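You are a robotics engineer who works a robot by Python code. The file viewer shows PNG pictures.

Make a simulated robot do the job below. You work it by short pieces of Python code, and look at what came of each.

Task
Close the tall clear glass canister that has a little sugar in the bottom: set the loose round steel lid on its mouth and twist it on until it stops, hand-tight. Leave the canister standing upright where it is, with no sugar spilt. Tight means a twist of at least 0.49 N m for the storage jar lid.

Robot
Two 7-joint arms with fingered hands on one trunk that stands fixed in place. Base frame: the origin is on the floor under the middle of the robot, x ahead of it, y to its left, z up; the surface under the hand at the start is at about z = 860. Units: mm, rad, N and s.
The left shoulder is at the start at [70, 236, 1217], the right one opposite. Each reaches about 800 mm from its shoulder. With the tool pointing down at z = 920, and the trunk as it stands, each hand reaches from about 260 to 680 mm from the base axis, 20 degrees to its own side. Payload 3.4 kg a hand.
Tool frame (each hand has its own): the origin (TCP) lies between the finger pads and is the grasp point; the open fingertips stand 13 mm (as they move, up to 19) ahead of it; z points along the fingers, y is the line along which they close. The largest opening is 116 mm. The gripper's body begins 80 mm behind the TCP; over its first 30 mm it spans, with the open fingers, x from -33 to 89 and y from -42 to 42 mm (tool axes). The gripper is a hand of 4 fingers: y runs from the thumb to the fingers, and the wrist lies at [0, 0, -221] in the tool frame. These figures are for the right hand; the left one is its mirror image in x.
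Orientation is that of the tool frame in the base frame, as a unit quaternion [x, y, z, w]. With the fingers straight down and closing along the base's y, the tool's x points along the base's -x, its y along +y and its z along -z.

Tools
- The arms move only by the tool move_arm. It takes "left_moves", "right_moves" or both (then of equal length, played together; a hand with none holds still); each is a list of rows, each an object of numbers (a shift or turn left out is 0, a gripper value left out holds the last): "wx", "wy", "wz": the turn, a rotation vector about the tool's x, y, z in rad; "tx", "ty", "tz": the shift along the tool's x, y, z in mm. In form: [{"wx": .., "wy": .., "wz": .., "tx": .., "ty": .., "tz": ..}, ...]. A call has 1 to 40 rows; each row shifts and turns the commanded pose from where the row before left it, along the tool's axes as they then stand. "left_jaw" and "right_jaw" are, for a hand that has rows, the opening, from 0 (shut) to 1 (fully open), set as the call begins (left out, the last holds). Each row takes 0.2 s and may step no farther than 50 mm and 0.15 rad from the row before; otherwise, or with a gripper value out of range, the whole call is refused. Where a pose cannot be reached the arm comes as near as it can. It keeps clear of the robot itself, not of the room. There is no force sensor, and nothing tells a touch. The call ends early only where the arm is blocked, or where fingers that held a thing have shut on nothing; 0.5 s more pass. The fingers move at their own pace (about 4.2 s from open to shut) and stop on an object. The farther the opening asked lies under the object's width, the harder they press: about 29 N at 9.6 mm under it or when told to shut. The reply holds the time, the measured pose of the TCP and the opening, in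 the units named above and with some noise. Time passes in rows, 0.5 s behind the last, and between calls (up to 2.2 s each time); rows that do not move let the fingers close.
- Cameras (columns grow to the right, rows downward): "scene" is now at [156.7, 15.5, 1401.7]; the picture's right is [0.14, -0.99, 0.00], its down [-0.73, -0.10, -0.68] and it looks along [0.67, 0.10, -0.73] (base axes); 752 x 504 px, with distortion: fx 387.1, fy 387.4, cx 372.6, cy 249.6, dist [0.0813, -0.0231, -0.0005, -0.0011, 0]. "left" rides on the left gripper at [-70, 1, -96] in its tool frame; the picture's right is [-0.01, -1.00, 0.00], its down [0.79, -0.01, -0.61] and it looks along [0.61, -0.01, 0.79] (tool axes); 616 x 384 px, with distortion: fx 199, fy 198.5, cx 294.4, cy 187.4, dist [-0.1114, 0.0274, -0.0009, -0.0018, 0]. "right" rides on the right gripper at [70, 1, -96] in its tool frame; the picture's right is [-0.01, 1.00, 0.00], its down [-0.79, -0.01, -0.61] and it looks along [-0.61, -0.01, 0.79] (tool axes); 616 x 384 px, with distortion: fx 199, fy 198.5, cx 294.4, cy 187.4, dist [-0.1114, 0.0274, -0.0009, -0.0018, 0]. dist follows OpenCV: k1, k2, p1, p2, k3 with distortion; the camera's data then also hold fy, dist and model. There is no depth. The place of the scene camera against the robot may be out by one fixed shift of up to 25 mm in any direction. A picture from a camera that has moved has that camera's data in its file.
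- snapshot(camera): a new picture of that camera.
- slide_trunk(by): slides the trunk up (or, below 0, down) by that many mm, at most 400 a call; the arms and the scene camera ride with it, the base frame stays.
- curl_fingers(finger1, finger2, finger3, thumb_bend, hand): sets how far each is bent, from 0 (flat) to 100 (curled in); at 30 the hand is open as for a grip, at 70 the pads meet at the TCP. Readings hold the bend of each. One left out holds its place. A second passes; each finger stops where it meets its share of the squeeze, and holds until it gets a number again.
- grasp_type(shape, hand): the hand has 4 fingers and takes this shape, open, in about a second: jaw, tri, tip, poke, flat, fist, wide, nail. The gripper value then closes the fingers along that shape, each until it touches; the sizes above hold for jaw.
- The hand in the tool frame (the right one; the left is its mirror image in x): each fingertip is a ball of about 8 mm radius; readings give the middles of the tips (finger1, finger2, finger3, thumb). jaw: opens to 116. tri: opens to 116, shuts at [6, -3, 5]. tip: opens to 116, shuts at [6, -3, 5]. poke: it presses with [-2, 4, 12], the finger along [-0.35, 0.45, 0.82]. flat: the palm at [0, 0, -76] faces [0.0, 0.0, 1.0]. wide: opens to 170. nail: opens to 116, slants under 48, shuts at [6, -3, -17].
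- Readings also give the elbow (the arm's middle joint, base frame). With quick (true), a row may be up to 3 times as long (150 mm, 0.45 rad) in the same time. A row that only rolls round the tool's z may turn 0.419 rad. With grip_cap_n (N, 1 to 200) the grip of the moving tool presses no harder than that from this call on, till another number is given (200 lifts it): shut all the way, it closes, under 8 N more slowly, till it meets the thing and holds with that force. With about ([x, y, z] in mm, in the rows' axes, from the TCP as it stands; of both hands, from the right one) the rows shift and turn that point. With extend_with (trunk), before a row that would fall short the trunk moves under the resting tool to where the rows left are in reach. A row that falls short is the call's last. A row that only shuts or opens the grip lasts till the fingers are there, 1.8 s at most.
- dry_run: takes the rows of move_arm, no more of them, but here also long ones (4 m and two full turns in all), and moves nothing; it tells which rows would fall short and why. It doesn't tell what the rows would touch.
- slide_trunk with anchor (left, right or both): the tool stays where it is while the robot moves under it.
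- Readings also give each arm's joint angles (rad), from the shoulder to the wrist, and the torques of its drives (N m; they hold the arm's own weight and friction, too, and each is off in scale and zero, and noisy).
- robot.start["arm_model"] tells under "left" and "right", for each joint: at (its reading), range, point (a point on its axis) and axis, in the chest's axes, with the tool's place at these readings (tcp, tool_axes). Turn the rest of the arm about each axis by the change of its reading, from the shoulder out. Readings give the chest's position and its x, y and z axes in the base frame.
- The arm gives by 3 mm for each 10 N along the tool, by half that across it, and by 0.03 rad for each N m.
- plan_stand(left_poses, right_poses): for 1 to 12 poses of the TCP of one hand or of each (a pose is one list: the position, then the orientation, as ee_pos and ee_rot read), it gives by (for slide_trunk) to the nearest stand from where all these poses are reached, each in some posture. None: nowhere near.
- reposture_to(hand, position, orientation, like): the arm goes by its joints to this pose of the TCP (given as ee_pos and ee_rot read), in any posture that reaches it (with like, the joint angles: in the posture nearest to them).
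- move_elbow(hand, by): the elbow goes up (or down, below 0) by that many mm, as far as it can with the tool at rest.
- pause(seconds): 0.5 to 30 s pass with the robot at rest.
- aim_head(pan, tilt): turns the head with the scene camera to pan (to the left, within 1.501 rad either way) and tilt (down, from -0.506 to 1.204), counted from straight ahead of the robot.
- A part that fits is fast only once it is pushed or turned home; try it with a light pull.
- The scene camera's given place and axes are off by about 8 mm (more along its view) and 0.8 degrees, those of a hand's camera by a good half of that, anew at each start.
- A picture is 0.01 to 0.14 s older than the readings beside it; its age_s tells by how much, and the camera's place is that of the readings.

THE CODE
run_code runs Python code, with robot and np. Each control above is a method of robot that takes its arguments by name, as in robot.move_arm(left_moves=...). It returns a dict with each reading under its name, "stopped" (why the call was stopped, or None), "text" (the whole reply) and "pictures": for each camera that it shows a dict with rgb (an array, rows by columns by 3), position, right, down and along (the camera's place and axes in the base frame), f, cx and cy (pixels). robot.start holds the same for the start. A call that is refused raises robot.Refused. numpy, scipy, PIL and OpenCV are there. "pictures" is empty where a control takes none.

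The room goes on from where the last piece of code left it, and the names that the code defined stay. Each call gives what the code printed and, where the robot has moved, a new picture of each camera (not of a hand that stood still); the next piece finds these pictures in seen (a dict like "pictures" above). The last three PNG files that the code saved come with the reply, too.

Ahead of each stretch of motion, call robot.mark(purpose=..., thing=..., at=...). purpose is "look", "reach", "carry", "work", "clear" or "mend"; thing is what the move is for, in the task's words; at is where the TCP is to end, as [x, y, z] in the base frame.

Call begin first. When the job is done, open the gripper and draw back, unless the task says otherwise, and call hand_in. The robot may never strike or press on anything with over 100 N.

Request:
begin()

```text
The code runs in /workdir/runs/start0.
time: 0.0
left_ee_pos: [475.8, 313.1, 1223.1]
left_ee_rot: [0.0, 1.0, 0.0, 0.0]
left_finger_gap: 116.2
left_shape: jaw
left_bend: [30.0, 30.0, 30.0, 30.0]
left_fingertips: [[-19.3, 66.1, 5.4], [19.5, 66.2, 5.3], [18.5, -65.2, 5.5], [-18.9, -66.6, 5.7]]
left_joint angles: [-0.457, 2.409, 0.658, 1.457, -0.848, 1.662, -1.183]
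left_joint torques: [9.53, 4.41, 4.03, -2.45, -0.03, 0.11, 0.07]
left_elbow: [183.2, 405.1, 1399.6]
right_ee_pos: [507.8, -154.8, 1235.7]
right_ee_rot: [0.0, 1.0, 0.0, -0.001]
right_finger_gap: 116.0
right_shape: jaw
right_bend: [30.0, 30.0, 30.0, 30.0]
right_fingertips: [[18.2, 65.8, 4.9], [-19.4, 65.5, 4.7], [-19.2, -66.0, 4.9], [18.3, -65.1, 5.7]]
right_joint angles: [1.979, 0.483, -1.408, 1.239, -1.321, 2.011, 2.412]
right_joint torques: [12.38, -1.26, 4.92, -0.58, -0.06, -0.06, 0.0]
right_elbow: [299.1, -338.1, 1325.0]
trunk travel left (down, up): [-723.0, 217.0]
chest position: [3.6, 1.2, 1215.9]
chest axes: [[1.0, -0.0002, -0.0029], [0.0002, 1.0, -0.0005], [0.0029, 0.0005, 1.0]]
head pan, tilt: [0.143, 0.822]
at 0 s; pictures: scene, right, left
```

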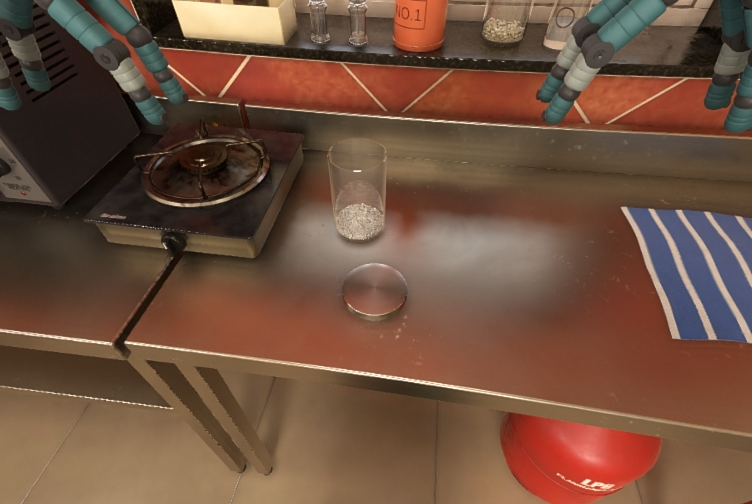

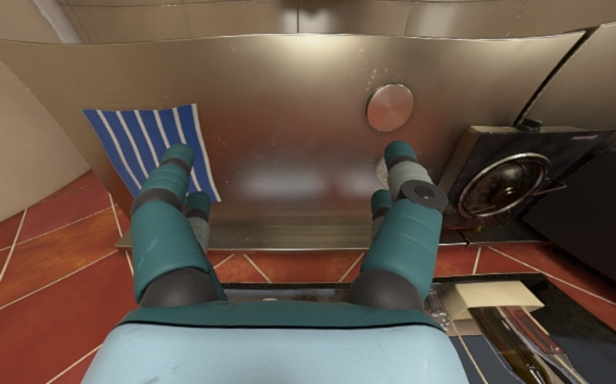

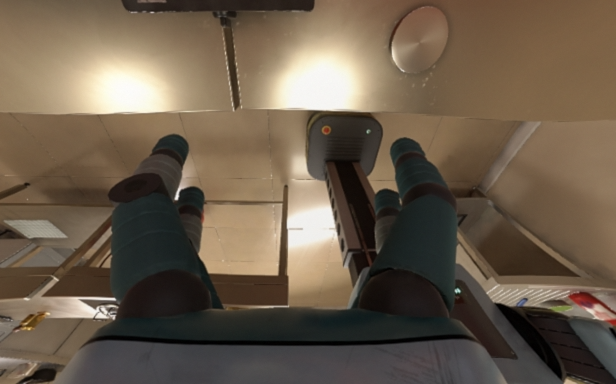

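```python
import cv2, json
from PIL import Image
S=robot.start
print(S.keys())
for k,p in S['pictures'].items():
    print(k,{a:(b if a!='rgb' else b.shape) for a,b in p.items()})
print(json.dumps(S['arm_model'],default=str))
def crop(p,box,sc,name):
    im=Image.fromarray(p['rgb']).crop(box); im=im.resize((im.width*sc,im.height*sc),Image.BICUBIC); im.save(name)
P=S['pictures']
crop(P['scene'],(300,120,440,340),5,'a.png')
crop(P['right'],(340,60,460,220),6,'b.png')
crop(P['left'],(370,0,470,100),8,'c.png')
```

```text
dict_keys(['stopped', 'text', 'time', 'left_ee_pos', 'left_ee_rot', 'left_finger_gap', 'left_shape', 'left_bend', 'left_fingertips', 'left_joint angles', 'left_joint torques', 'left_elbow', 'right_ee_pos', 'right_ee_rot', 'right_finger_gap', 'right_shape', 'right_bend', 'right_fingertips', 'right_joint angles', 'right_joint torques', 'right_elbow', 'trunk travel left (down, up)', 'chest position', 'chest axes', 'head pan, tilt', 'pictures', 'arm_model'])
scene {'position': array([ 156.7,   15.5, 1401.7]), 'right': array([ 1.425e-01, -9.898e-01,  1.000e-04]), 'down': array([-0.727 , -0.1047, -0.6786]), 'along': array([ 0.6717,  0.0966, -0.7345]), 'f': 387.1, 'cx': 372.6, 'cy': 249.6, 'fy': 387.4, 'dist': array([ 0.0813, -0.0231, -0.0005, -0.0011,  0.    ]), 'model': 'radial', 'age_s': 0.053, 'rgb': (504, 752, 3)}
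right {'position': array([ 437.2, -153.6, 1330.4]), 'right': array([ 1.03e-02,  1.00e+00, -3.00e-04]), 'down': array([ 0.7958, -0.0081,  0.6056]), 'along': array([ 0.6055, -0.0064, -0.7958]), 'f': 199.0, 'cx': 294.4, 'cy': 187.4, 'fy': 198.5, 'dist': array([-0.1114,  0.0274, -0.0009, -0.0018,  0.    ]), 'model': 'radial', 'age_s': 0.054, 'rgb': (384, 616, 3)}
left {'position': array([ 545.6,  313.8, 1319.1]), 'right': array([ 9.e-03, -1.e+00,  8.e-04]), 'down': array([-0.7941, -0.0066,  0.6077]), 'along': array([-0.6076, -0.0061, -0.7942]), 'f': 199.0, 'cx': 294.4, 'cy': 187.4, 'fy': 198.5, 'dist': array([-0.1114,  0.0274, -0.0009, -0.0018,  0.    ]), 'model': 'radial', 'age_s': 0.029, 'rgb': (384, 616, 3)}
{"left": {"at": [-0.4578, 2.40786, 0.65816, 1.45665, -0.84753, 1.66225, -1.18386], "range": [[-1.15192, 2.96706], [-0.40143, 2.56563], [-2.56563, 2.56563], [0.03491, 2.51327], [-2.86234, 2.86234], [-2.00713, 2.00713], [-3.00197, 3.00197]], "point": [[66.5, 168.6, 0.4], [66.5, 235.5, 0.4], [93.2, 290.4, 55.2], [181.3, 405.5, 183.5], [277.2, 389.6, 211.8], [467.5, 312.2, 231.6], [467.8, 312.3, 176.6]], "axis": [[0.0, -1.0, -0.0005], [0.8983, 0.0002, -0.4394], [-0.3263, -0.6693, -0.6675], [0.3167, 0.5879, -0.7444], [-0.922, 0.3751, -0.0961], [0.3766, 0.9264, 0.0027], [-0.0054, -0.0007, 1.0]], "slides": [false, false, false, false, false, false, false], "tcp": [468.7, 312.4, 10.2], "tool_axes": [[-1.0, -0.0009, -0.0054], [-0.0009, 1.0, 0.0007], [0.0054, 0.0007, -1.0]]}, "right": {"at": [1.97868, 0.48398, -1.40778, 1.23918, -1.32191, 2.01097, 2.41187], "range": [[-1.15192, 2.96706], [-0.40143, 2.56563], [-2.56563, 2.56563], [0.03491, 2.51327], [-2.86234, 2.86234], [-2.00713, 2.00713], [-3.00197, 3.00197]], "point": [[66.5, -169.8, 0.2], [66.5, -236.7, 0.2], [133.1, -274.9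, 29.1], [298.6, -339.0, 106.3], [375.7, -294.3, 154.5], [499.7, -155.2, 243.1], [500.0, -155.1, 188.1]], "axis": [[0.0, -1.0, -0.0005], [0.3992, 0.0005, -0.9168], [0.8115, -0.4655, 0.3532], [-0.4632, -0.144, 0.8745], [0.601, 0.6741, 0.4294], [-0.7454, 0.6666, -0.0033], [0.0048, 0.0005, -1.0]], "slides": [false, false, false, false, false, false, false], "tcp": [500.8, -155.0, 21.6], "tool_axes": [[-1.0, 0.0, -0.0048], [0.0, 1.0, 0.0005], [0.0048, 0.0005, -1.0]]}}
at 0 s; pictures: a.png, b.png, c.png
```

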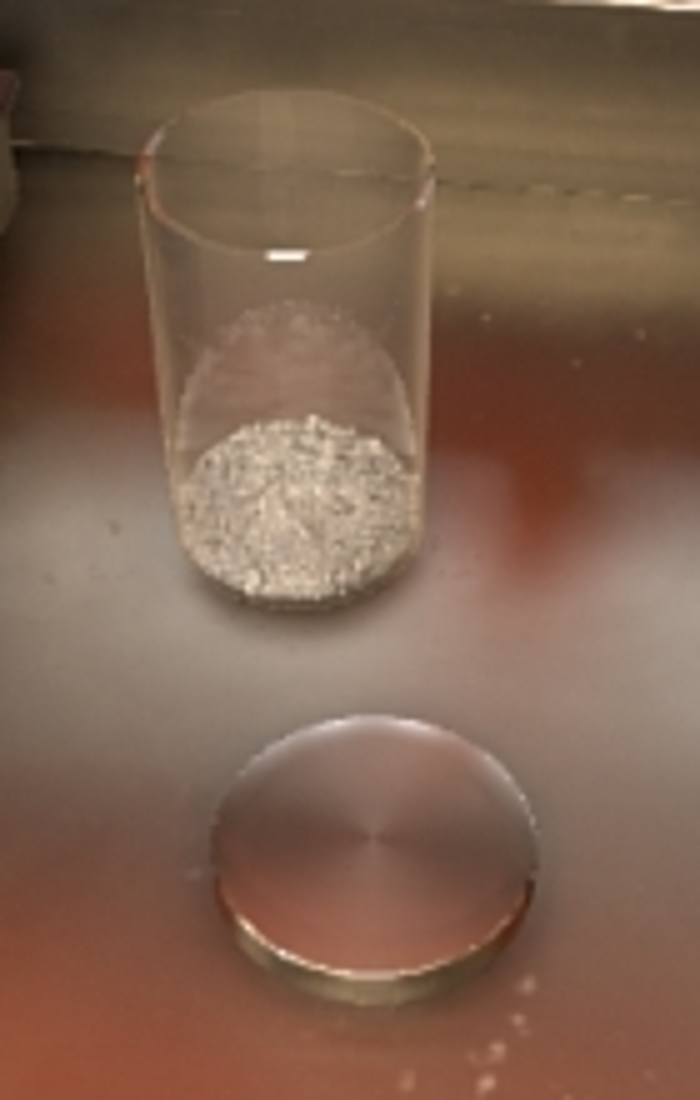

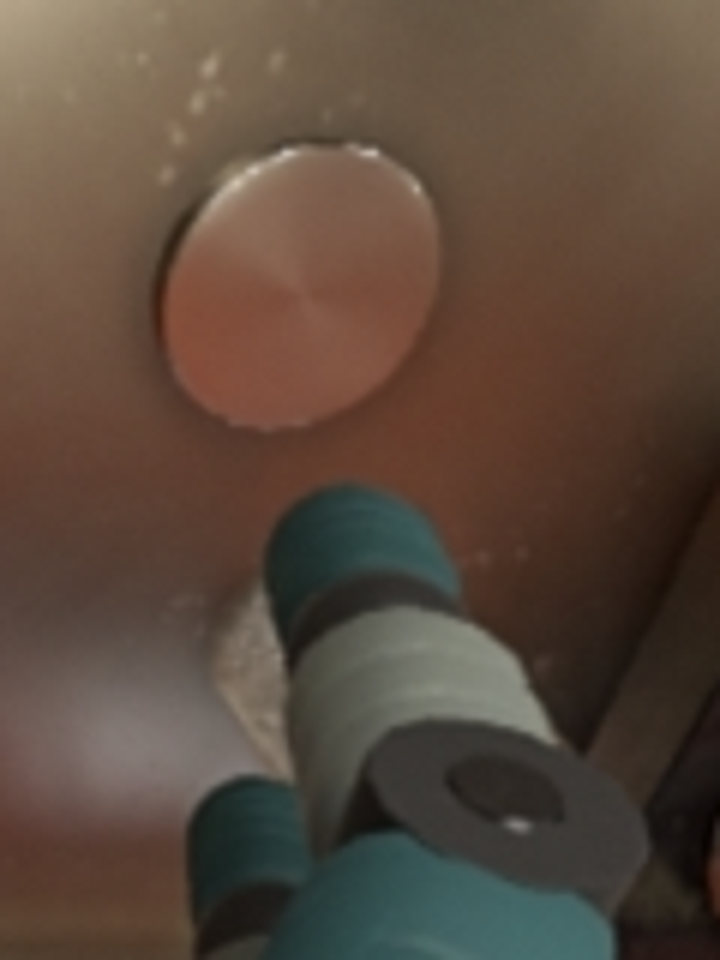

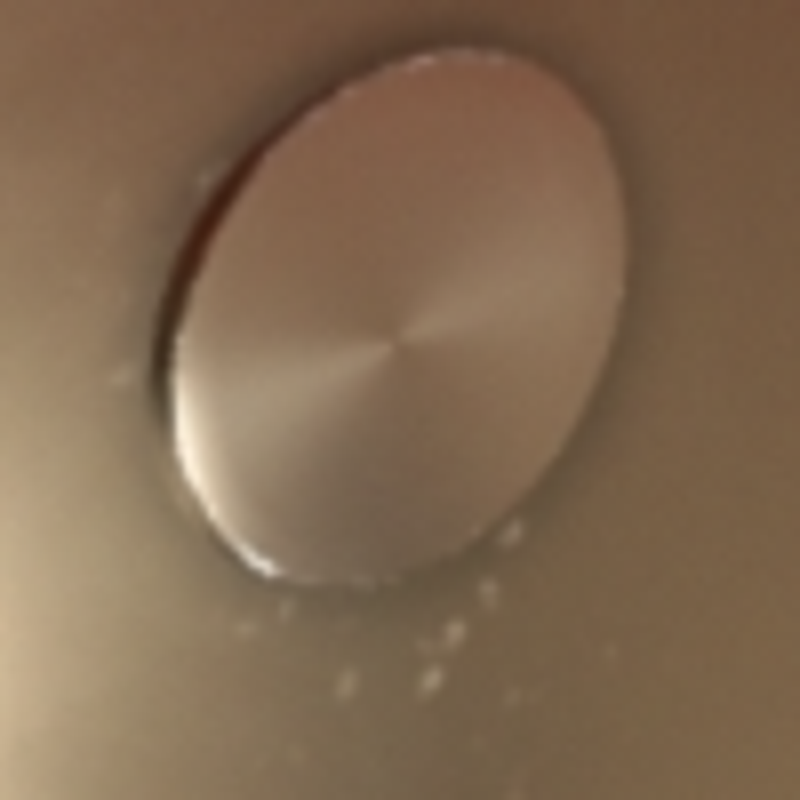

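```python
from scipy.spatial.transform import Rotation as Rot
from scipy.optimize import least_squares
np.set_printoptions(precision=3,suppress=True)
def KD(p): return np.array([[p['f'],0,p['cx']],[0,p['fy'],p['cy']],[0,0,1.]]),np.array(p['dist'],float)
def Rc(p): return np.array([p['right'],p['down'],p['along']],float)
def ray(p,uv):
    K,D=KD(p)
    n=cv2.undistortPointsIter(np.array(uv,float).reshape(-1,1,2),K,D,None,None,(3,100,1e-9)).reshape(2)
    d=Rc(p).T@np.array([n[0],n[1],1]); return np.array(p['position'],float),d/np.linalg.norm(d)
def proj(p,X):
    K,D=KD(p); X=np.array(X,float).reshape(-1,3)
    Y=(X-p['position'])@Rc(p).T
    return cv2.projectPoints(Y,np.zeros(3),np.zeros(3),K,D)[0].reshape(-1,2)
def tri(rs):
    A=np.zeros((3,3));b=np.zeros(3)
    for o,d in rs:
        M=np.eye(3)-np.outer(d,d);A+=M;b+=M@o
    X=np.linalg.solve(A,b)
    return X,[round(float(np.linalg.norm(np.cross(X-o,d))),1) for o,d in rs]
def onz(p,uv,z):
    o,d=ray(p,uv);return o+d*(z-o[2])/d[2]
def uc(box,sc,x,y): return (box[0]+x/sc-.5,box[1]+y/sc-.5)
s=lambda x,y:uc((300,120),5,x,y); r=lambda x,y:uc((340,60),6,x,y); l=lambda x,y:uc((370,0),8,x,y)
for n,a,b,c in [('lid',s(372,843),r(305,297),l(397,343)),('sp1',s(527,985),r(167,173),l(511,533)),('sp2',s(485,1083),r(209,66),l(431,681)),('sp3',s(496,1051),r(198,101),l(455,633))]:
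    rs=[ray(P['scene'],a),ray(P['right'],b),ray(P['left'],c)]
    print(n,tri(rs),tri(rs[1:]))
    print('   ',[onz(P[k],u,860) for k,u in zip(['scene','right','left'],[a,b,c])])
for z in (870,880):
    print(z,np.linalg.norm(onz(P['scene'],s(213,848),z)-onz(P['scene'],s(538,848),z)))
print('jar bottom',onz(P['scene'],s(300,610),860),onz(P['scene'],s(178,530),860),onz(P['scene'],s(424,530),860))
for z in (980,1000,1020,1040):
    print(z,[onz(P['scene'],s(*u),z) for u in [(140,172),(436,172),(288,90),(288,256)]])
```

```text
lid (array([559.843,  69.656, 865.633]), [2.1, 2.8, 1.6]) (array([560.329,  68.899, 867.266]), [1.9, 1.9])
    [array([561.999,  71.48 , 860.   ]), array([564.238,  72.083, 860.   ]), array([558.661,  65.57 , 860.   ])]
sp1 (array([519.842,  12.318, 848.642]), [0.8, 2.0, 1.6]) (array([519.968,  11.932, 848.964]), [1.8, 1.8])
    [array([511.941,  13.049, 860.   ]), array([519.781,   7.792, 860.   ]), array([518.897,  19.519, 860.   ])]
sp2 (array([481.756,  21.992, 848.25 ]), [1.4, 2.7, 2.0]) (array([482.033,  21.279, 848.863]), [2.2, 2.2])
    [array([474.068,  23.073, 860.   ]), array([483.082,  16.739, 860.   ]), array([481.458,  28.723, 860.   ])]
sp3 (array([494.037,  19.707, 848.447]), [1.5, 2.2, 1.5]) (array([494.387,  19.083, 849.328]), [1.7, 1.7])
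    [array([485.968,  20.743, 860.   ]), array([494.757,  14.885, 860.   ]), array([493.926,  26.205, 860.   ])]
870 110.95850650237763
880 108.87164348747491
jar bottom [669.64  114.975 860.   ] [706.788 171.078 860.   ] [721.024  72.777 860.   ]
980 [array([775.666, 191.325, 980.   ]), array([792.174,  79.671, 980.   ]), array([840.52, 145.2 , 980.  ]), array([731.513, 126.631, 980.   ])]
1000 [array([ 746.31 ,  182.986, 1000.   ]), array([ 762.035,   76.627, 1000.   ]), array([ 808.088,  139.049, 1000.   ]), array([ 704.251,  121.361, 1000.   ])]
1020 [array([ 716.954,  174.647, 1020.   ]), array([ 731.896,   73.584, 1020.   ]), array([ 775.656,  132.897, 1020.   ]), array([ 676.99,  116.09, 1020.  ])]
1040 [array([ 687.598,  166.309, 1040.   ]), array([ 701.758,   70.54 , 1040.   ]), array([ 743.225,  126.746, 1040.   ]), array([ 649.728,  110.819, 1040.   ])]
at 0 s; pictures: none, as the robot has not moved
```

```python
def snap(cam,n=4):
    ps=[robot.snapshot(camera=cam)['pictures'][cam] for _ in range(n)]
    p=dict(ps[-1]); p['rgb']=np.mean([q['rgb'].astype(float) for q in ps],0).round().astype(np.uint8)
    for k in ('position','right','down','along'): p[k]=np.mean([q[k] for q in ps],0)
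    return p
P0={c:snap(c) for c in ('scene','left','right')}
o=robot.snapshot(camera='scene'); print(o['text'])
crop(P0['scene'],(0,0,220,150),5,'a.png'); crop(P0['scene'],(520,0,752,150),5,'b.png')
crop(P0['scene'],(315,130,405,250),9,'c.png')
for hand in ('left','right'):
    print(hand,robot.plan_stand(**{hand+'_poses':[[725,124,1020,0,1,0,0]]})['text'])
```

```text
taken
left by: None
right by: None
at 0 s; pictures: scene, a.png, b.png, c.png
```

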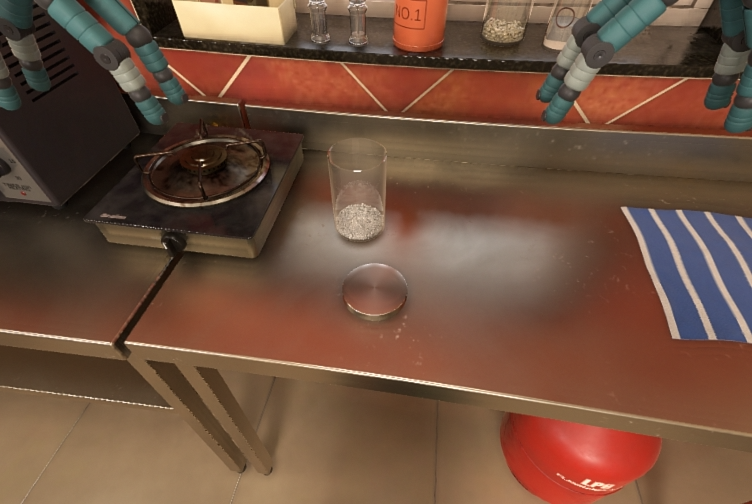

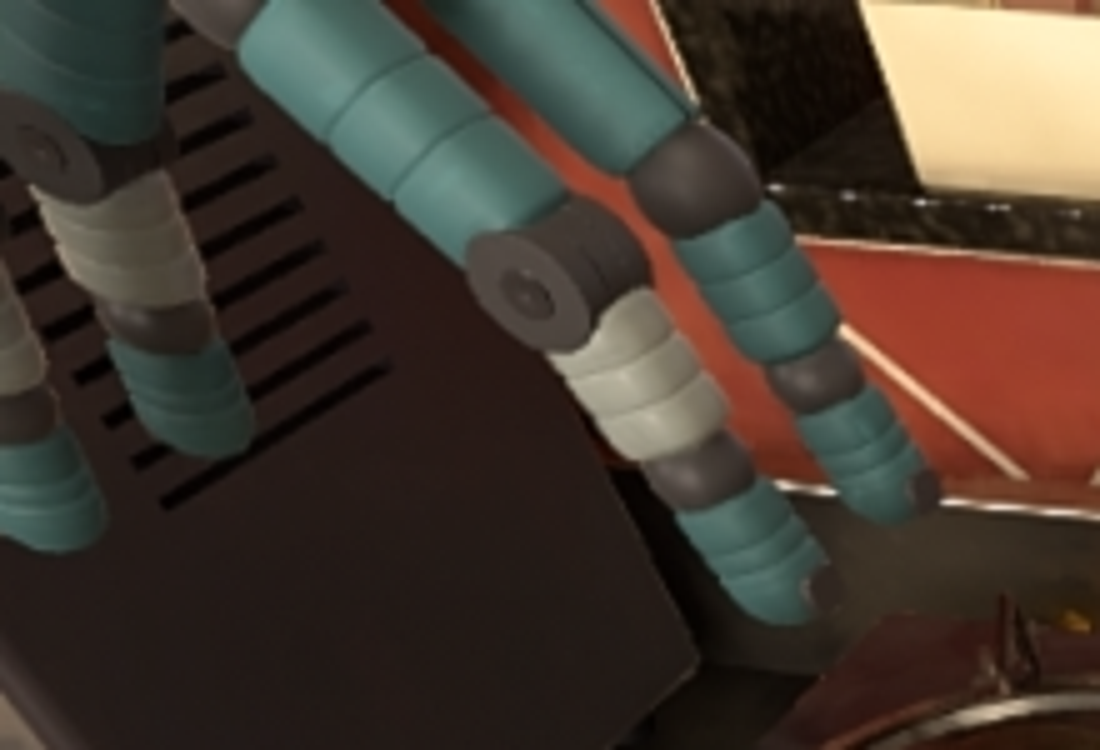

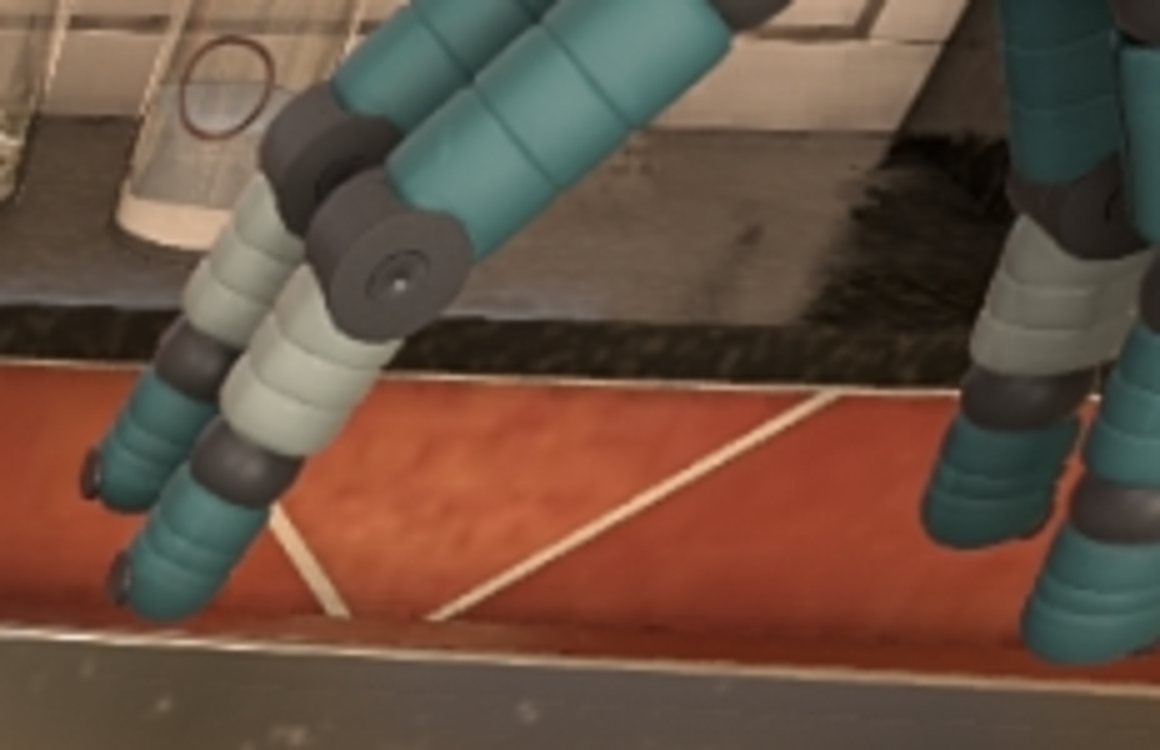

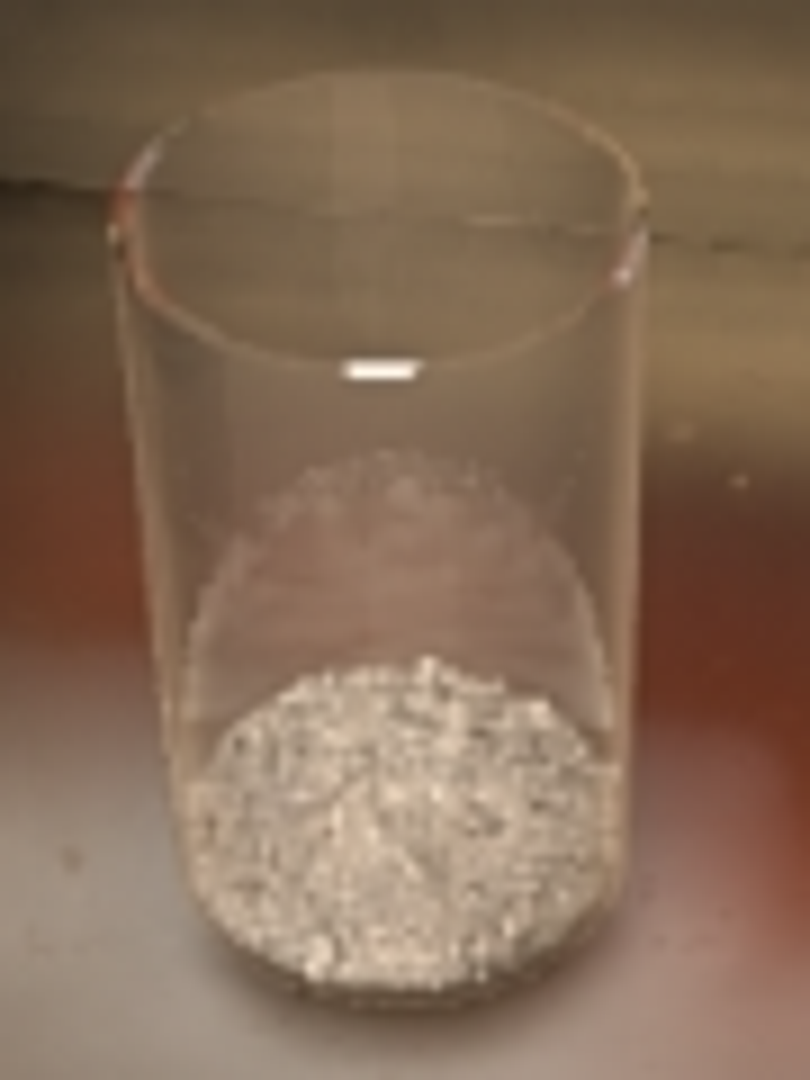

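```python
from PIL import ImageDraw
def circ(c,r,n=180,N=None):
    a=np.linspace(0,2*np.pi,n); X=np.c_[r*np.cos(a),r*np.sin(a),0*a]
    if N is not None: X=Rot.align_vectors([N],[[0,0,1]])[0].apply(X)
    return X+np.array(c)
def fitc(p,uvs,z):
    X=np.array([onz(p,u,z)[:2] for u in uvs])
    f=least_squares(lambda v:np.linalg.norm(X-v[:2],axis=1)-v[2],[*X.mean(0),50]); return f.x,f.fun.std()
def over(p,box,sc,name,curves):
    im=Image.fromarray(p['rgb']).crop(box); im=im.resize((im.width*sc,im.height*sc),Image.BICUBIC); d=ImageDraw.Draw(im)
    for X,col in curves:
        for u in (proj(p,X)+.5-box[:2])*sc: d.ellipse([u[0]-1,u[1]-1,u[0]+1,u[1]+1],fill=col)
    im.save(name)
j=lambda x,y:uc((315,130),9,x,y)
rim=[j(*u) for u in [(113,215),(135,158),(190,115),(280,78),(380,66),(480,78),(570,115),(625,160),(648,215),(632,280),(560,340),(480,368),(380,378),(280,366),(200,335),(135,285)]]
bot=[j(*u) for u in [(184,865),(205,925),(260,975),(330,1003),(400,1010),(470,1002),(540,975),(600,925),(624,865)]]
print('bot',fitc(P0['scene'],bot,849),fitc(P0['scene'],bot,852))
for z in (1005,1010,1015,1020): print(z,fitc(P0['scene'],rim,z))
print('lid l',fitc(P['left'],[l(*u) for u in [(470,47),(560,80),(615,160),(627,260),(600,380),(530,495),(430,568),(330,585),(255,572),(195,500),(172,400),(195,275),(260,160),(360,80)]],866.5))
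print('lid r',fitc(P['right'],[r(*u) for u in [(330,143),(400,168),(438,230),(430,310),(370,392),(270,430),(200,410),(163,330),(185,240),(250,168)]],866.5))
print('lid s',fitc(P['scene'],[s(*u) for u in [(213,848),(250,765),(310,725),(375,714),(450,730),(510,778),(538,850),(510,925),(450,968),(375,980),(300,966),(240,922)]],866.5))
print('lid s bottom',onz(P['scene'],s(375,1006),849),onz(P['scene'],s(375,980),866.5))
AM=S['arm_model']
def fk(hand,q,pts=False):
    m=AM[hand]; R=np.eye(3); t=np.zeros(3); ps=[];ax=[]
    for i in range(7):
        a=np.array(m['axis'][i]);a=a/np.linalg.norm(a);p=np.array(m['point'][i])
        ps.append(R@p+t);ax.append(R@a)
        Ri=Rot.from_rotvec(a*(q[i]-m['at'][i])).as_matrix()
        t=R@(p-Ri@p)+t; R=R@Ri
    T=R@np.array(m['tcp'])+t; RR=R@np.array(m['tool_axes']).T
    return (T,RR,np.array(ps),np.array(ax)) if pts else (T,RR)
for e in (0.035,0.2,0.4,0.6,0.8,1.0,1.5,2,2.5):
    q=list(AM['left']['at']);q[3]=e;ps=fk('left',q,True)[2];print(e,np.linalg.norm(ps[5]-ps[1]))
print('stove',[onz(P['scene'],u,z) for u,z in [((255,258),855),((252,238),905),((304,134),905),((302,165),855)]])
print('edge',[onz(P['scene'],u,849) for u in [(130,343),(400,373),(750,428),(330,152),(600,180)]])
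```

```text
bot (array([729.245, 125.32 ,  50.513]), np.float64(0.09740865998984787)) (array([726.138, 124.724,  50.239]), np.float64(0.09687993558243645))
1005 (array([748.378, 129.181,  53.768]), np.float64(0.7351438321717026))
1010 (array([740.921, 127.748,  53.09 ]), np.float64(0.7258780919124027))
1015 (array([733.463, 126.315,  52.412]), np.float64(0.7166123516531346))
1020 (array([726.006, 124.883,  51.735]), np.float64(0.7073466113938673))
lid l (array([558.42 ,  69.452,  55.68 ]), np.float64(0.5214274900881634))
lid r (array([562.06 ,  67.195,  55.113]), np.float64(0.5986544850466755))
lid s (array([558.446,  69.857,  56.523]), np.float64(0.6641688988023058))
lid s bottom [503.8    62.193 849.   ] [502.492  62.077 866.5  ]
0.035 577.8681758888602
0.2 579.8053696856246
0.4 576.8806206389563
0.6 568.2075321946289
0.8 553.873496244389
1.0 534.0230494925497
1.5 461.71057752499
2 360.8912821372608
2.5 238.0826907459016
stove [array([604.101, 301.997, 855.   ]), array([608.089, 297.374, 905.   ]), array([957.908, 295.519, 905.   ]), array([904.593, 293.32 , 855.   ])]
edge [array([413.512, 431.945, 849.   ]), array([419.888,  11.93 , 849.   ]), array([ 417.528, -447.398,  849.   ]), array([977.034, 241.562, 849.   ]), array([ 947.359, -390.865,  849.   ])]
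at 0 s; pictures: none, as the robot has not moved
```

```python
def onx(p,uv,x):
    o,d=ray(p,uv);return o+d*(x-o[0])/d[0]
b=lambda x,y:uc((520,0),5,x,y); a_=lambda x,y:uc((0,0),5,x,y)
for u in [(168,578),(248,463),(388,252),(750,-20)]: print('R f1',onx(P0['scene'],b(*u),488.8)-S['right_ee_pos'])
for u in [(1085,610),(1115,505)]: print('R th',onx(P0['scene'],b(*u),488.8)-S['right_ee_pos'])
for u in [(780,580),(698,470),(560,272),(215,0)]: print('L f3',onx(P0['scene'],a_(*u),456.8)-S['left_ee_pos'])
for u in [(200,410)]: print('L f1',onx(P0['scene'],a_(*u),494.8)-S['left_ee_pos'])
for u in [(882,485)]: print('L th',onx(P0['scene'],a_(*u),494.8)-S['left_ee_pos'])
R0=Rot.from_quat([0,1,0,0]).as_matrix()
def ori(az,t,roll=0): # t: tilt of the fingers from straight down toward azimuth az (deg)
    return Rot.from_euler('z',az,degrees=True).as_matrix()@Rot.from_euler('y',-t,degrees=True).as_matrix()@R0@Rot.from_euler('z',roll,degrees=True).as_matrix()
CH=np.array(S['chest position']);CA=np.array(S['chest axes']).T
def ik(hand,pos,R,q0,dz=0,w=2.0):
    lo,hi=np.array(AM[hand]['range']).T
    def f(q):
        T,RR=fk(hand,q);T=CA@T+CH+[0,0,dz];RR=CA@RR
        return np.r_[T-pos,300*Rot.from_matrix(RR@R.T).as_rotvec(),w*(q-q0)]
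    r_=least_squares(f,np.clip(q0,lo+.031,hi-.031),bounds=(lo+.03,hi-.03));return r_.x,np.linalg.norm(r_.fun[:6])
for h in ('left','right'): print(CA@fk(h,S[h+'_joint angles'])[0]+CH,S[h+'_ee_pos'])
JAR=np.array([729,125.]);PIN=np.array([19,0,5.])
for dz in (-60,-100,-140):
  shl=CA@np.array(AM['left']['point'][1])+CH+[0,0,dz]; shr=CA@np.array(AM['right']['point'][1])+CH+[0,0,dz]
  for t in (35,45,55,65):
    ok=[az for az in range(-100,100) if np.linalg.norm(np.r_[JAR,1013]+ori(az,t)@(np.array([0,0,-221])-PIN)-shl)<570]
    print(dz,t,ok[:1],ok[-1:])
  for t in (70,80,90):
    ok=[az for az in range(-100,100) if np.linalg.norm(np.r_[JAR,940]+ori(az,t)@(np.array([0,0,-221+8]))-shr)<570]
    print('  right',dz,t,ok[:1],ok[-1:])
```

```text
R f1 [-19.     62.453  -4.329]
R f1 [-19.     57.026  15.588]
R f1 [-19.     49.315  47.342]
R f1 [-19.     18.959  81.459]
R th [-19.    -73.933  -2.629]
R th [-19.   -67.38  14.21]
L f3 [-19.    -57.795  -2.855]
L f3 [-19.    -52.009  16.475]
L f3 [-19.    -44.441  47.505]
L f3 [-19.    -10.898  81.896]
L f1 [19.    77.068 -1.615]
L th [ 19.    -57.635  -3.532]
[ 472.447  313.362 1224.877] [475.8, 313.1, 1223.1]
[ 504.246 -153.429 1236.183] [507.8, -154.8, 1235.7]
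-60 35 [-35] [15]
-60 45 [-52] [32]
-60 55 [-58] [39]
-60 65 [-61] [42]
  right -60 70 [25] [32]
  right -60 80 [] []
  right -60 90 [] []
-100 35 [-29] [10]
-100 45 [-50] [31]
-100 55 [-58] [39]
-100 65 [-62] [42]
  right -100 70 [14] [44]
  right -100 80 [13] [44]
  right -100 90 [20] [38]
-140 35 [-11] [-8]
-140 45 [-47] [27]
-140 55 [-56] [37]
-140 65 [-61] [42]
  right -140 70 [10] [48]
  right -140 80 [8] [50]
  right -140 90 [11] [47]
at 0 s; pictures: none, as the robot has not moved
```

```python
from scipy.spatial.transform import Slerp
def seg(A,B,n,ease=True):
    sl=Slerp([0,1],Rot.from_matrix([A[1],B[1]]));out=[]
    for i in range(1,n+1):
        u=i/n
        if ease: u=0.5*u+0.5*(3*u*u-2*u**3)
        out.append((np.array(A[0])*(1-u)+np.array(B[0])*u,sl(min(u,1)).as_matrix()))
    return out
def pose(o,h): return (np.array(o[h+'_ee_pos'],float),Rot.from_quat(o[h+'_ee_rot']).as_matrix())
def at(pt,az,t,tp=PIN): R=ori(az,t); return (np.array(pt,float)-R@np.array(tp,float),R)
def sim(h,ways,dz,q=None):
    q=np.array(S[h+'_joint angles'] if q is None else q)
    for A,B in zip(ways[:-1],ways[1:]):
        em=0
        for p,R in seg(A,B,12): q,e=ik(h,p,R,q,dz);em=max(em,e)
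        ps=fk(h,q,True)[2]@CA.T+CH+[0,0,dz]
        print(h,B[0].round(),q.round(2),'err',round(em,1),'elbow',ps[3].round(),'wrist',ps[5].round())
dz=-100
L0=pose(S,'left');L0=(L0[0]+[0,0,dz],L0[1]);Rr0=pose(S,'right');Rr0=(Rr0[0]+[0,0,dz],Rr0[1])
sim('left',[L0,at([560,130,1050],-15,50),at([560,69,890],-20,50),at([560,69,858],-20,50),at([600,85,1050],-5,50),at([729,125,1050],30,50),at([729,125,1012],30,50),at([729,125,1012],-10,50),at([729,125,1012],-52,50)],dz)
sim('right',[Rr0,at([620,-90,1000],42,75,[0,0,0]),at([660,60,935],42,75,[0,0,0]),at([729,125,932],40,75,[0,0,0])],dz)
```

```text
left [ 568.  128. 1068.] [-0.5   2.54  0.66  2.03 -1.75  0.6  -0.34] err 0.0 elbow [ 203.  378. 1311.] wrist [ 404.  172. 1210.]
left [568.  66. 908.] [-1.12  2.54  0.88  2.02 -2.48  0.72  0.05] err 9.4 elbow [ 292.  374. 1202.] wrist [ 406.  134. 1054.]
left [568.  66. 876.] [-1.12  2.54  0.79  2.03 -2.6   0.67  0.16] err 24.8 elbow [ 292.  376. 1200.] wrist [ 403.  148. 1031.]
left [ 608.   84. 1068.] [-1.12  2.54  1.34  1.81 -2.03  1.15 -0.3 ] err 21.1 elbow [ 290.  369. 1215.] wrist [ 438.  103. 1210.]
left [ 736.  129. 1068.] [-1.12  2.54  1.24  1.57 -2.1   1.21 -0.05] err 112.0 elbow [ 291.  370. 1212.] wrist [ 502.  150. 1204.]
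left [ 736.  129. 1030.] [-1.12  2.54  1.16  1.6  -2.11  1.15  0.02] err 114.1 elbow [ 291.  371. 1210.] wrist [ 502.  153. 1177.]
left [ 737.  124. 1030.] [-1.12  2.54  1.09  1.46 -1.85  0.67 -0.65] err 109.8 elbow [ 292.  371. 1208.] wrist [ 533.  189. 1169.]
left [ 734.  118. 1030.] [-1.12  2.54  0.97  1.2  -0.54  0.61 -2.34] err 49.7 elbow [ 292.  373. 1205.] wrist [ 575.  266. 1169.]
right [ 620.  -90. 1000.] [ 1.29  0.97 -1.41  1.84 -2.24  0.26  2.09] err 0.0 elbow [ 242. -445. 1071.] wrist [ 461. -233. 1057.]
right [660.  60. 935.] [ 1.06  0.4  -1.26  1.43 -2.68  0.36  2.23] err 0.0 elbow [ 304. -316.  996.] wrist [501. -83. 992.]
right [729. 125. 932.] [ 1.28 -0.02 -1.47  0.76 -2.41  0.14  2.15] err 0.0 elbow [ 332. -203. 1040.] wrist [565. -13. 989.]
at 0 s; pictures: none, as the robot has not moved
```

```python
rng=np.random.default_rng(0)
lo,hi=np.array(AM['left']['range']).T
LK=at([560,130,1050],-15,50)
sols=[]
for i in range(60):
    q,e=ik('left',*LK,rng.uniform(lo,hi),dz,w=0.5)
    if e<.5: sols.append(q)
for q in sorted(sols,key=lambda q:q[0]):
    ps=fk('left',q,True)[2]@CA.T+CH+[0,0,dz];print(q.round(2),ps[3].round())
print(onz(P['scene'],(58,207),849),onz(P['scene'],(140,132),849))
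```

```text
[-1.12  2.25  1.38  2.03  1.17 -1.06  2.62] [ 247.  432. 1195.]
[-1.12  2.25  1.38  2.03  1.17 -1.06  2.62] [ 247.  432. 1195.]
[-0.84  2.32  1.06  2.03 -1.89  0.89 -0.45] [ 231.  421. 1242.]
[-0.72  2.37  0.92  2.03  1.3  -0.8   2.73] [ 223.  411. 1264.]
[-0.5   2.54  0.66  2.03 -1.75  0.6  -0.34] [ 203.  378. 1311.]
[-0.5   2.54  0.66  2.03 -1.75  0.6  -0.34] [ 203.  378. 1311.]
[-0.5   2.54  0.66  2.03 -1.75  0.6  -0.34] [ 203.  378. 1311.]
[-0.5   2.54  0.66  2.03 -1.75  0.6  -0.34] [ 203.  378. 1311.]
[-0.5   2.54  0.66  2.03 -1.75  0.6  -0.34] [ 203.  378. 1311.]
[-0.5   2.54  0.66  2.03 -1.75  0.6  -0.34] [ 203.  378. 1311.]
[-0.5   2.54  0.66  2.03  1.39 -0.6   2.8 ] [ 203.  378. 1311.]
[-0.5   2.54  0.66  2.03  1.39 -0.6   2.8 ] [ 203.  378. 1311.]
[-0.5   2.54  0.66  2.03  1.39 -0.6   2.8 ] [ 203.  378. 1311.]
[ 0.72 -0.37 -0.02  2.03 -0.18 -1.9   1.31] [260. 137. 944.]
[ 0.72 -0.37 -0.02  2.03 -0.18 -1.9   1.31] [260. 137. 944.]
[ 0.74 -0.13 -0.14  2.03  0.06 -1.91  1.54] [274. 197. 936.]
[ 0.75 -0.06 -0.17  2.03  0.12 -1.91  1.61] [277. 214. 936.]
[ 0.8   0.13 -0.28  2.03 -2.83  1.87 -1.35] [284. 263. 945.]
[ 0.82  0.21 -0.33  2.03  0.39 -1.84  1.87] [286. 285. 953.]
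[ 0.83  0.23 -0.34  2.03  0.41 -1.84  1.89] [286. 289. 954.]
[ 0.88  0.36 -0.43  2.03 -2.62  1.78 -1.14] [288. 321. 971.]
[ 1.02  0.57 -0.62  2.03 -2.43  1.65 -0.95] [ 286.  369. 1010.]
[ 1.04  0.59 -0.65  2.03 -2.41  1.63 -0.93] [ 286.  375. 1016.]
[ 1.15  0.69 -0.78  2.03 -2.32  1.55 -0.85] [ 282.  395. 1042.]
[ 1.37  0.82 -1.04  2.03 -2.19  1.4  -0.73] [ 274.  419. 1089.]
[ 1.39  0.83 -1.07  2.03  0.96 -1.39  2.42] [ 273.  421. 1094.]
[ 1.58  0.88 -1.28  2.03  1.03 -1.28  2.49] [ 265.  430. 1127.]
[ 1.74  0.9  -1.46  2.03  1.08 -1.2   2.54] [ 259.  433. 1152.]
[ 1.77  0.9  -1.49  2.03 -2.05  1.19 -0.59] [ 258.  434. 1157.]
[ 1.92  0.9  -1.65  2.03 -2.    1.11 -0.55] [ 251.  434. 1179.]
[ 1.92  0.9  -1.66  2.03  1.14 -1.11  2.59] [ 251.  434. 1180.]
[ 1.97  0.9  -1.71  2.03  1.15 -1.09  2.6 ] [ 249.  433. 1187.]
[ 2.02  0.89 -1.76  2.03 -1.98  1.06 -0.53] [ 247.  432. 1194.]
[ 2.02  0.89 -1.76  2.03 -1.98  1.06 -0.53] [ 247.  432. 1195.]
[ 2.02  0.89 -1.77  2.03 -1.97  1.06 -0.52] [ 247.  432. 1195.]
[ 2.06  0.89 -1.81  2.03  1.18 -1.04  2.62] [ 245.  431. 1201.]
[ 2.21  0.86 -1.98  2.03 -1.92  0.95 -0.47] [ 237.  426. 1226.]
[ 2.31  0.82 -2.09  2.03 -1.89  0.89 -0.45] [ 231.  420. 1243.]
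[ 2.36  0.8  -2.15  2.03  1.27 -0.85  2.71] [ 228.  417. 1252.]
[ 2.53  0.71 -2.34  2.03  1.34 -0.71  2.76] [ 215.  398. 1285.]
[ 2.68  0.56 -2.54  2.03  1.42 -0.54  2.82] [ 199.  368. 1321.]
[ 2.68  0.56 -2.54  2.03 -1.72  0.54 -0.32] [ 199.  367. 1321.]
[ 2.68  0.56 -2.54  2.03 -1.72  0.54 -0.32] [ 199.  367. 1321.]
[687.691 747.228 849.   ] [985.626 741.925 849.   ]
at 0 s; pictures: none, as the robot has not moved
```

```python
qL=np.array([1.92,0.9,-1.65,2.03,-2.0,1.11,-0.55])
sim('left',[LK,at([560,69,890],-20,50),at([560,69,858],-20,50),at([600,85,1050],-5,50),at([729,125,1050],30,50),at([729,125,1012],30,50),at([729,125,1012],-10,50),at([729,125,1012],-52,50),at([729,125,1012],-10,50),at([729,125,1012],30,50)],dz,qL)
q0=np.array(S['left_joint angles'])
for u in np.linspace(0,1,9):
    T,RR,ps,_=fk('left',q0*(1-u)+qL*u,True);print(round(u,2),(CA@T+CH).round(),(CA@ps[3]+CH).round())
def rows(A,poses):
    out=[];p,R=A
    for p2,R2 in poses:
        t=R.T@(np.array(p2)-p);w=Rot.from_matrix(R.T@R2).as_rotvec()
        out.append(dict(zip(['tx','ty','tz','wx','wy','wz'],map(float,np.r_[t,w]))));p,R=np.array(p2),R2
    return out
up=lambda A,z:(A[0]+[0,0,z],A[1])
print(robot.dry_run(left_moves=rows(pose(S,'left'),[up(LK,100),up(at([560,69,858],-20,50),100),up(at([729,125,1050],30,50),100)]))['text'])
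```

```text
left [568.  66. 908.] [ 1.6   0.73 -1.81  1.99 -2.5   0.94 -0.28] err 0.0 elbow [ 293.  398. 1116.] wrist [ 408.  124. 1050.]
left [568.  66. 876.] [ 1.53  0.71 -1.84  1.96 -2.59  0.91 -0.23] err 0.0 elbow [ 295.  395. 1100.] wrist [ 408.  124. 1018.]
left [ 608.   84. 1068.] [ 1.87  0.61 -1.62  1.8  -2.11  1.26 -0.36] err 0.0 elbow [ 301.  369. 1185.] wrist [ 439.   99. 1210.]
left [ 736.  129. 1068.] [ 1.8   0.02 -1.69  0.7  -2.16  1.36 -0.31] err 0.0 elbow [ 338.  213. 1174.] wrist [ 589.   44. 1210.]
left [ 736.  129. 1030.] [ 1.74  0.05 -1.72  0.77 -2.19  1.33 -0.24] err 0.0 elbow [ 341.  221. 1158.] wrist [ 589.   44. 1172.]
left [ 737.  124. 1030.] [ 1.72  0.46 -1.63  1.19 -1.99  0.91 -0.84] err 0.0 elbow [ 325.  333. 1152.] wrist [ 570.  153. 1172.]
left [ 734.  118. 1030.] [ 1.56  0.37 -1.26  0.69 -1.28  1.05 -2.28] err 0.0 elbow [ 335.  311. 1122.] wrist [ 630.  252. 1172.]
left [ 737.  124. 1030.] [ 1.69  0.46 -1.58  1.19 -2.02  0.93 -0.85] err 0.0 elbow [ 326.  333. 1146.] wrist [ 570.  153. 1172.]
left [ 736.  129. 1030.] [ 1.72  0.05 -1.68  0.77 -2.23  1.35 -0.25] err 0.0 elbow [ 342.  222. 1155.] wrist [ 589.   44. 1172.]
0.0 [ 472.  313. 1225.] [ 185.  407. 1399.]
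0.12 [ 453.  423. 1230.] [ 124.  448. 1383.]
0.25 [ 431.  492. 1200.] [  82.  481. 1342.]
0.38 [ 434.  510. 1150.] [  67.  502. 1289.]
0.5 [ 465.  478. 1106.] [  83.  510. 1240.]
0.62 [ 512.  405. 1090.] [ 123.  507. 1208.]
0.75 [ 552.  309. 1105.] [ 174.  491. 1204.]
0.88 [ 571.  210. 1137.] [ 221.  466. 1230.]
1.0 [ 569.  127. 1169.] [ 252.  433. 1280.]
left hand would fall short: row 2, 3 (row 2: joint 1, 2 at its end (1 is at the shoulder); short by 21.0 mm and 0.0 rad; another posture of the arm reaches the last pose; with extend_with the robot looks for a place from which the rows are in reach)
left fingertips at the last pose, as now bent (base frame): [[716.0, 194.0, 1180.0], [695.0, 182.0, 1151.0], [761.0, 68.0, 1151.0], [782.0, 80.0, 1180.0]]
at 0 s; pictures: scene
```

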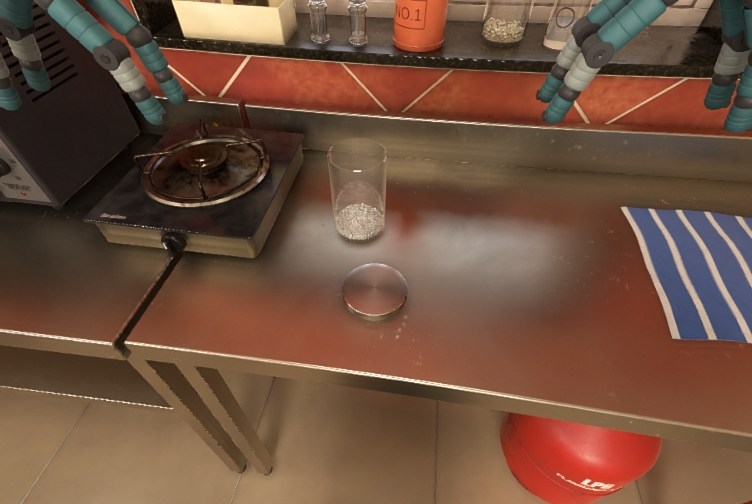

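```python
LK=at([595,100,1060],-10,50)
qL,e=ik('left',*LK,np.array([2.05,0.8,-1.8,1.9,-2.0,1.1,-0.55]),dz);print(qL,e)
T=up(LK,100)
robot.mark(purpose='reach',thing='steel lid',at=T[0].round().tolist())
try:
    o=robot.reposture_to(hand='left',position=T[0].tolist(),orientation=Rot.from_matrix(T[1]).as_quat().tolist(),like=qL.tolist())
    print(o['text'])
    P1={c:snap(c) for c in ('left','scene')}; o1=o
except robot.Refused as e: print('refused',e)
```

```text
[ 2.022  0.689 -1.772  1.841 -1.982  1.102 -0.436] 0.0037196450319739297
time: 4.4
left_ee_pos: [602.3, 98.1, 1176.8]
left_ee_rot: [0.078, 0.904, -0.039, 0.419]
left_finger_gap: 116.2
left_shape: jaw
left_bend: [30.0, 30.0, 30.0, 30.0]
left_fingertips: [[-19.3, 66.1, 5.4], [19.5, 66.2, 5.3], [18.5, -65.2, 5.5], [-18.9, -66.6, 5.7]]
left_joint angles: [1.99, 0.705, -1.728, 1.855, -1.997, 1.127, -0.443]
left_joint torques: [11.89, -0.37, 5.63, -0.92, -0.54, -0.16, 0.04]
left_elbow: [278.9, 392.0, 1302.6]
right_ee_pos: [507.9, -154.2, 1235.0]
right_ee_rot: [0.0, 1.0, 0.0, -0.001]
right_finger_gap: 116.0
right_shape: jaw
right_bend: [30.0, 30.0, 30.0, 30.0]
right_fingertips: [[18.2, 65.8, 4.9], [-19.4, 65.5, 4.7], [-19.2, -66.0, 4.9], [18.3, -65.1, 5.7]]
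right_joint angles: [1.979, 0.483, -1.407, 1.237, -1.323, 2.012, 2.412]
right_joint torques: [12.33, -1.25, 5.01, -0.54, -0.08, -0.07, 0.03]
right_elbow: [304.5, -339.5, 1321.5]
trunk travel left (down, up): [-723.0, 217.0]
chest position: [3.9, 0.7, 1216.1]
chest axes: [[1.0, 0.0, -0.0031], [0.0, 1.0, -0.0001], [0.0031, 0.0001, 1.0]]
head pan, tilt: [0.143, 0.822]
at 4 s; pictures: scene, left
```

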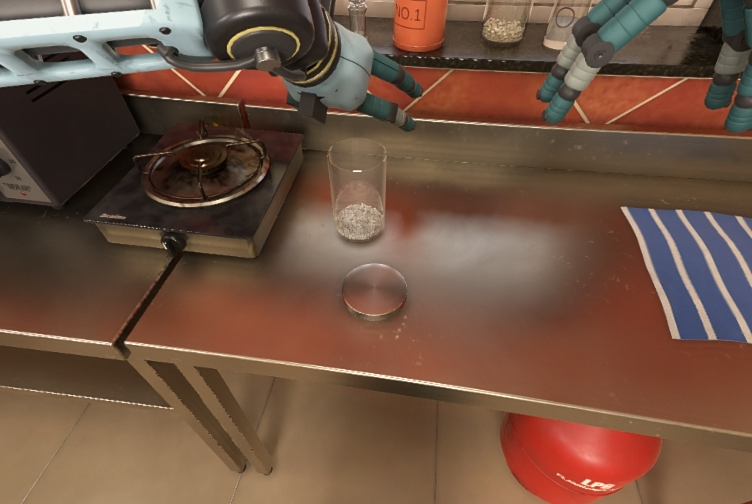

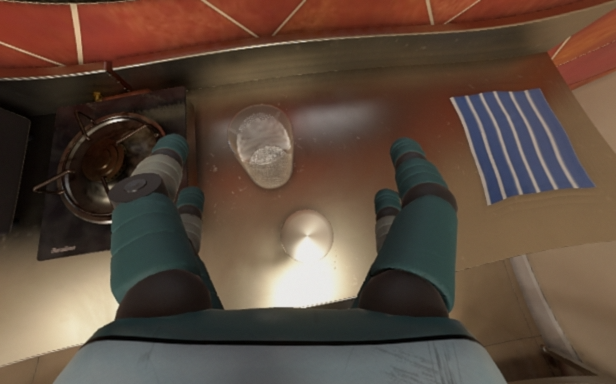

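```python
robot.mark(purpose='reach',thing='steel lid',at=LK[0].round().tolist())
o=robot.slide_trunk(by=-100);print(o['text'])
P2={c:snap(c) for c in ('left','scene','right')}; o2=o
cur=[(circ([729,125,1018],52,60),'lime'),(circ([729,125,849],50.5,60),'cyan'),(circ([560,69,866.5],55.7,60),'lime')]
over(P2['left'],(200,30,360,300),5,'a.png',cur)
over(P2['scene'],(300,80,440,340),5,'b.png',cur)
over(P1['left'],(200,80,360,280),5,'c.png',cur)
```

```text
time: 6.2
left_ee_pos: [602.9, 98.9, 1078.5]
left_ee_rot: [0.078, 0.904, -0.039, 0.419]
left_finger_gap: 116.2
left_shape: jaw
left_bend: [30.0, 30.0, 30.0, 30.0]
left_fingertips: [[-19.3, 66.1, 5.4], [19.5, 66.2, 5.3], [18.5, -65.2, 5.5], [-18.9, -66.6, 5.7]]
left_joint angles: [1.99, 0.702, -1.726, 1.852, -1.993, 1.129, -0.447]
left_joint torques: [10.49, -0.94, 5.66, -1.47, -0.61, -0.26, 0.06]
left_elbow: [277.0, 391.8, 1205.7]
right_ee_pos: [507.7, -154.2, 1134.3]
right_ee_rot: [0.0, 1.0, 0.0, -0.001]
right_finger_gap: 116.0
right_shape: jaw
right_bend: [30.0, 30.0, 30.0, 30.0]
right_fingertips: [[18.2, 65.8, 4.9], [-19.4, 65.5, 4.7], [-19.2, -66.0, 4.9], [18.3, -65.1, 5.7]]
right_joint angles: [1.981, 0.483, -1.408, 1.239, -1.319, 2.012, 2.412]
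right_joint torques: [12.19, -1.17, 4.8, -0.24, -0.18, -0.17, 0.04]
right_elbow: [302.6, -339.8, 1225.7]
trunk travel left (down, up): [-623.0, 317.0]
chest position: [3.7, -0.3, 1117.4]
chest axes: [[1.0, 0.0, -0.003], [0.0, 1.0, -0.0001], [0.003, 0.0001, 1.0]]
head pan, tilt: [0.143, 0.822]
at 6 s; pictures: scene, right, left, a.png, b.png, c.png
```

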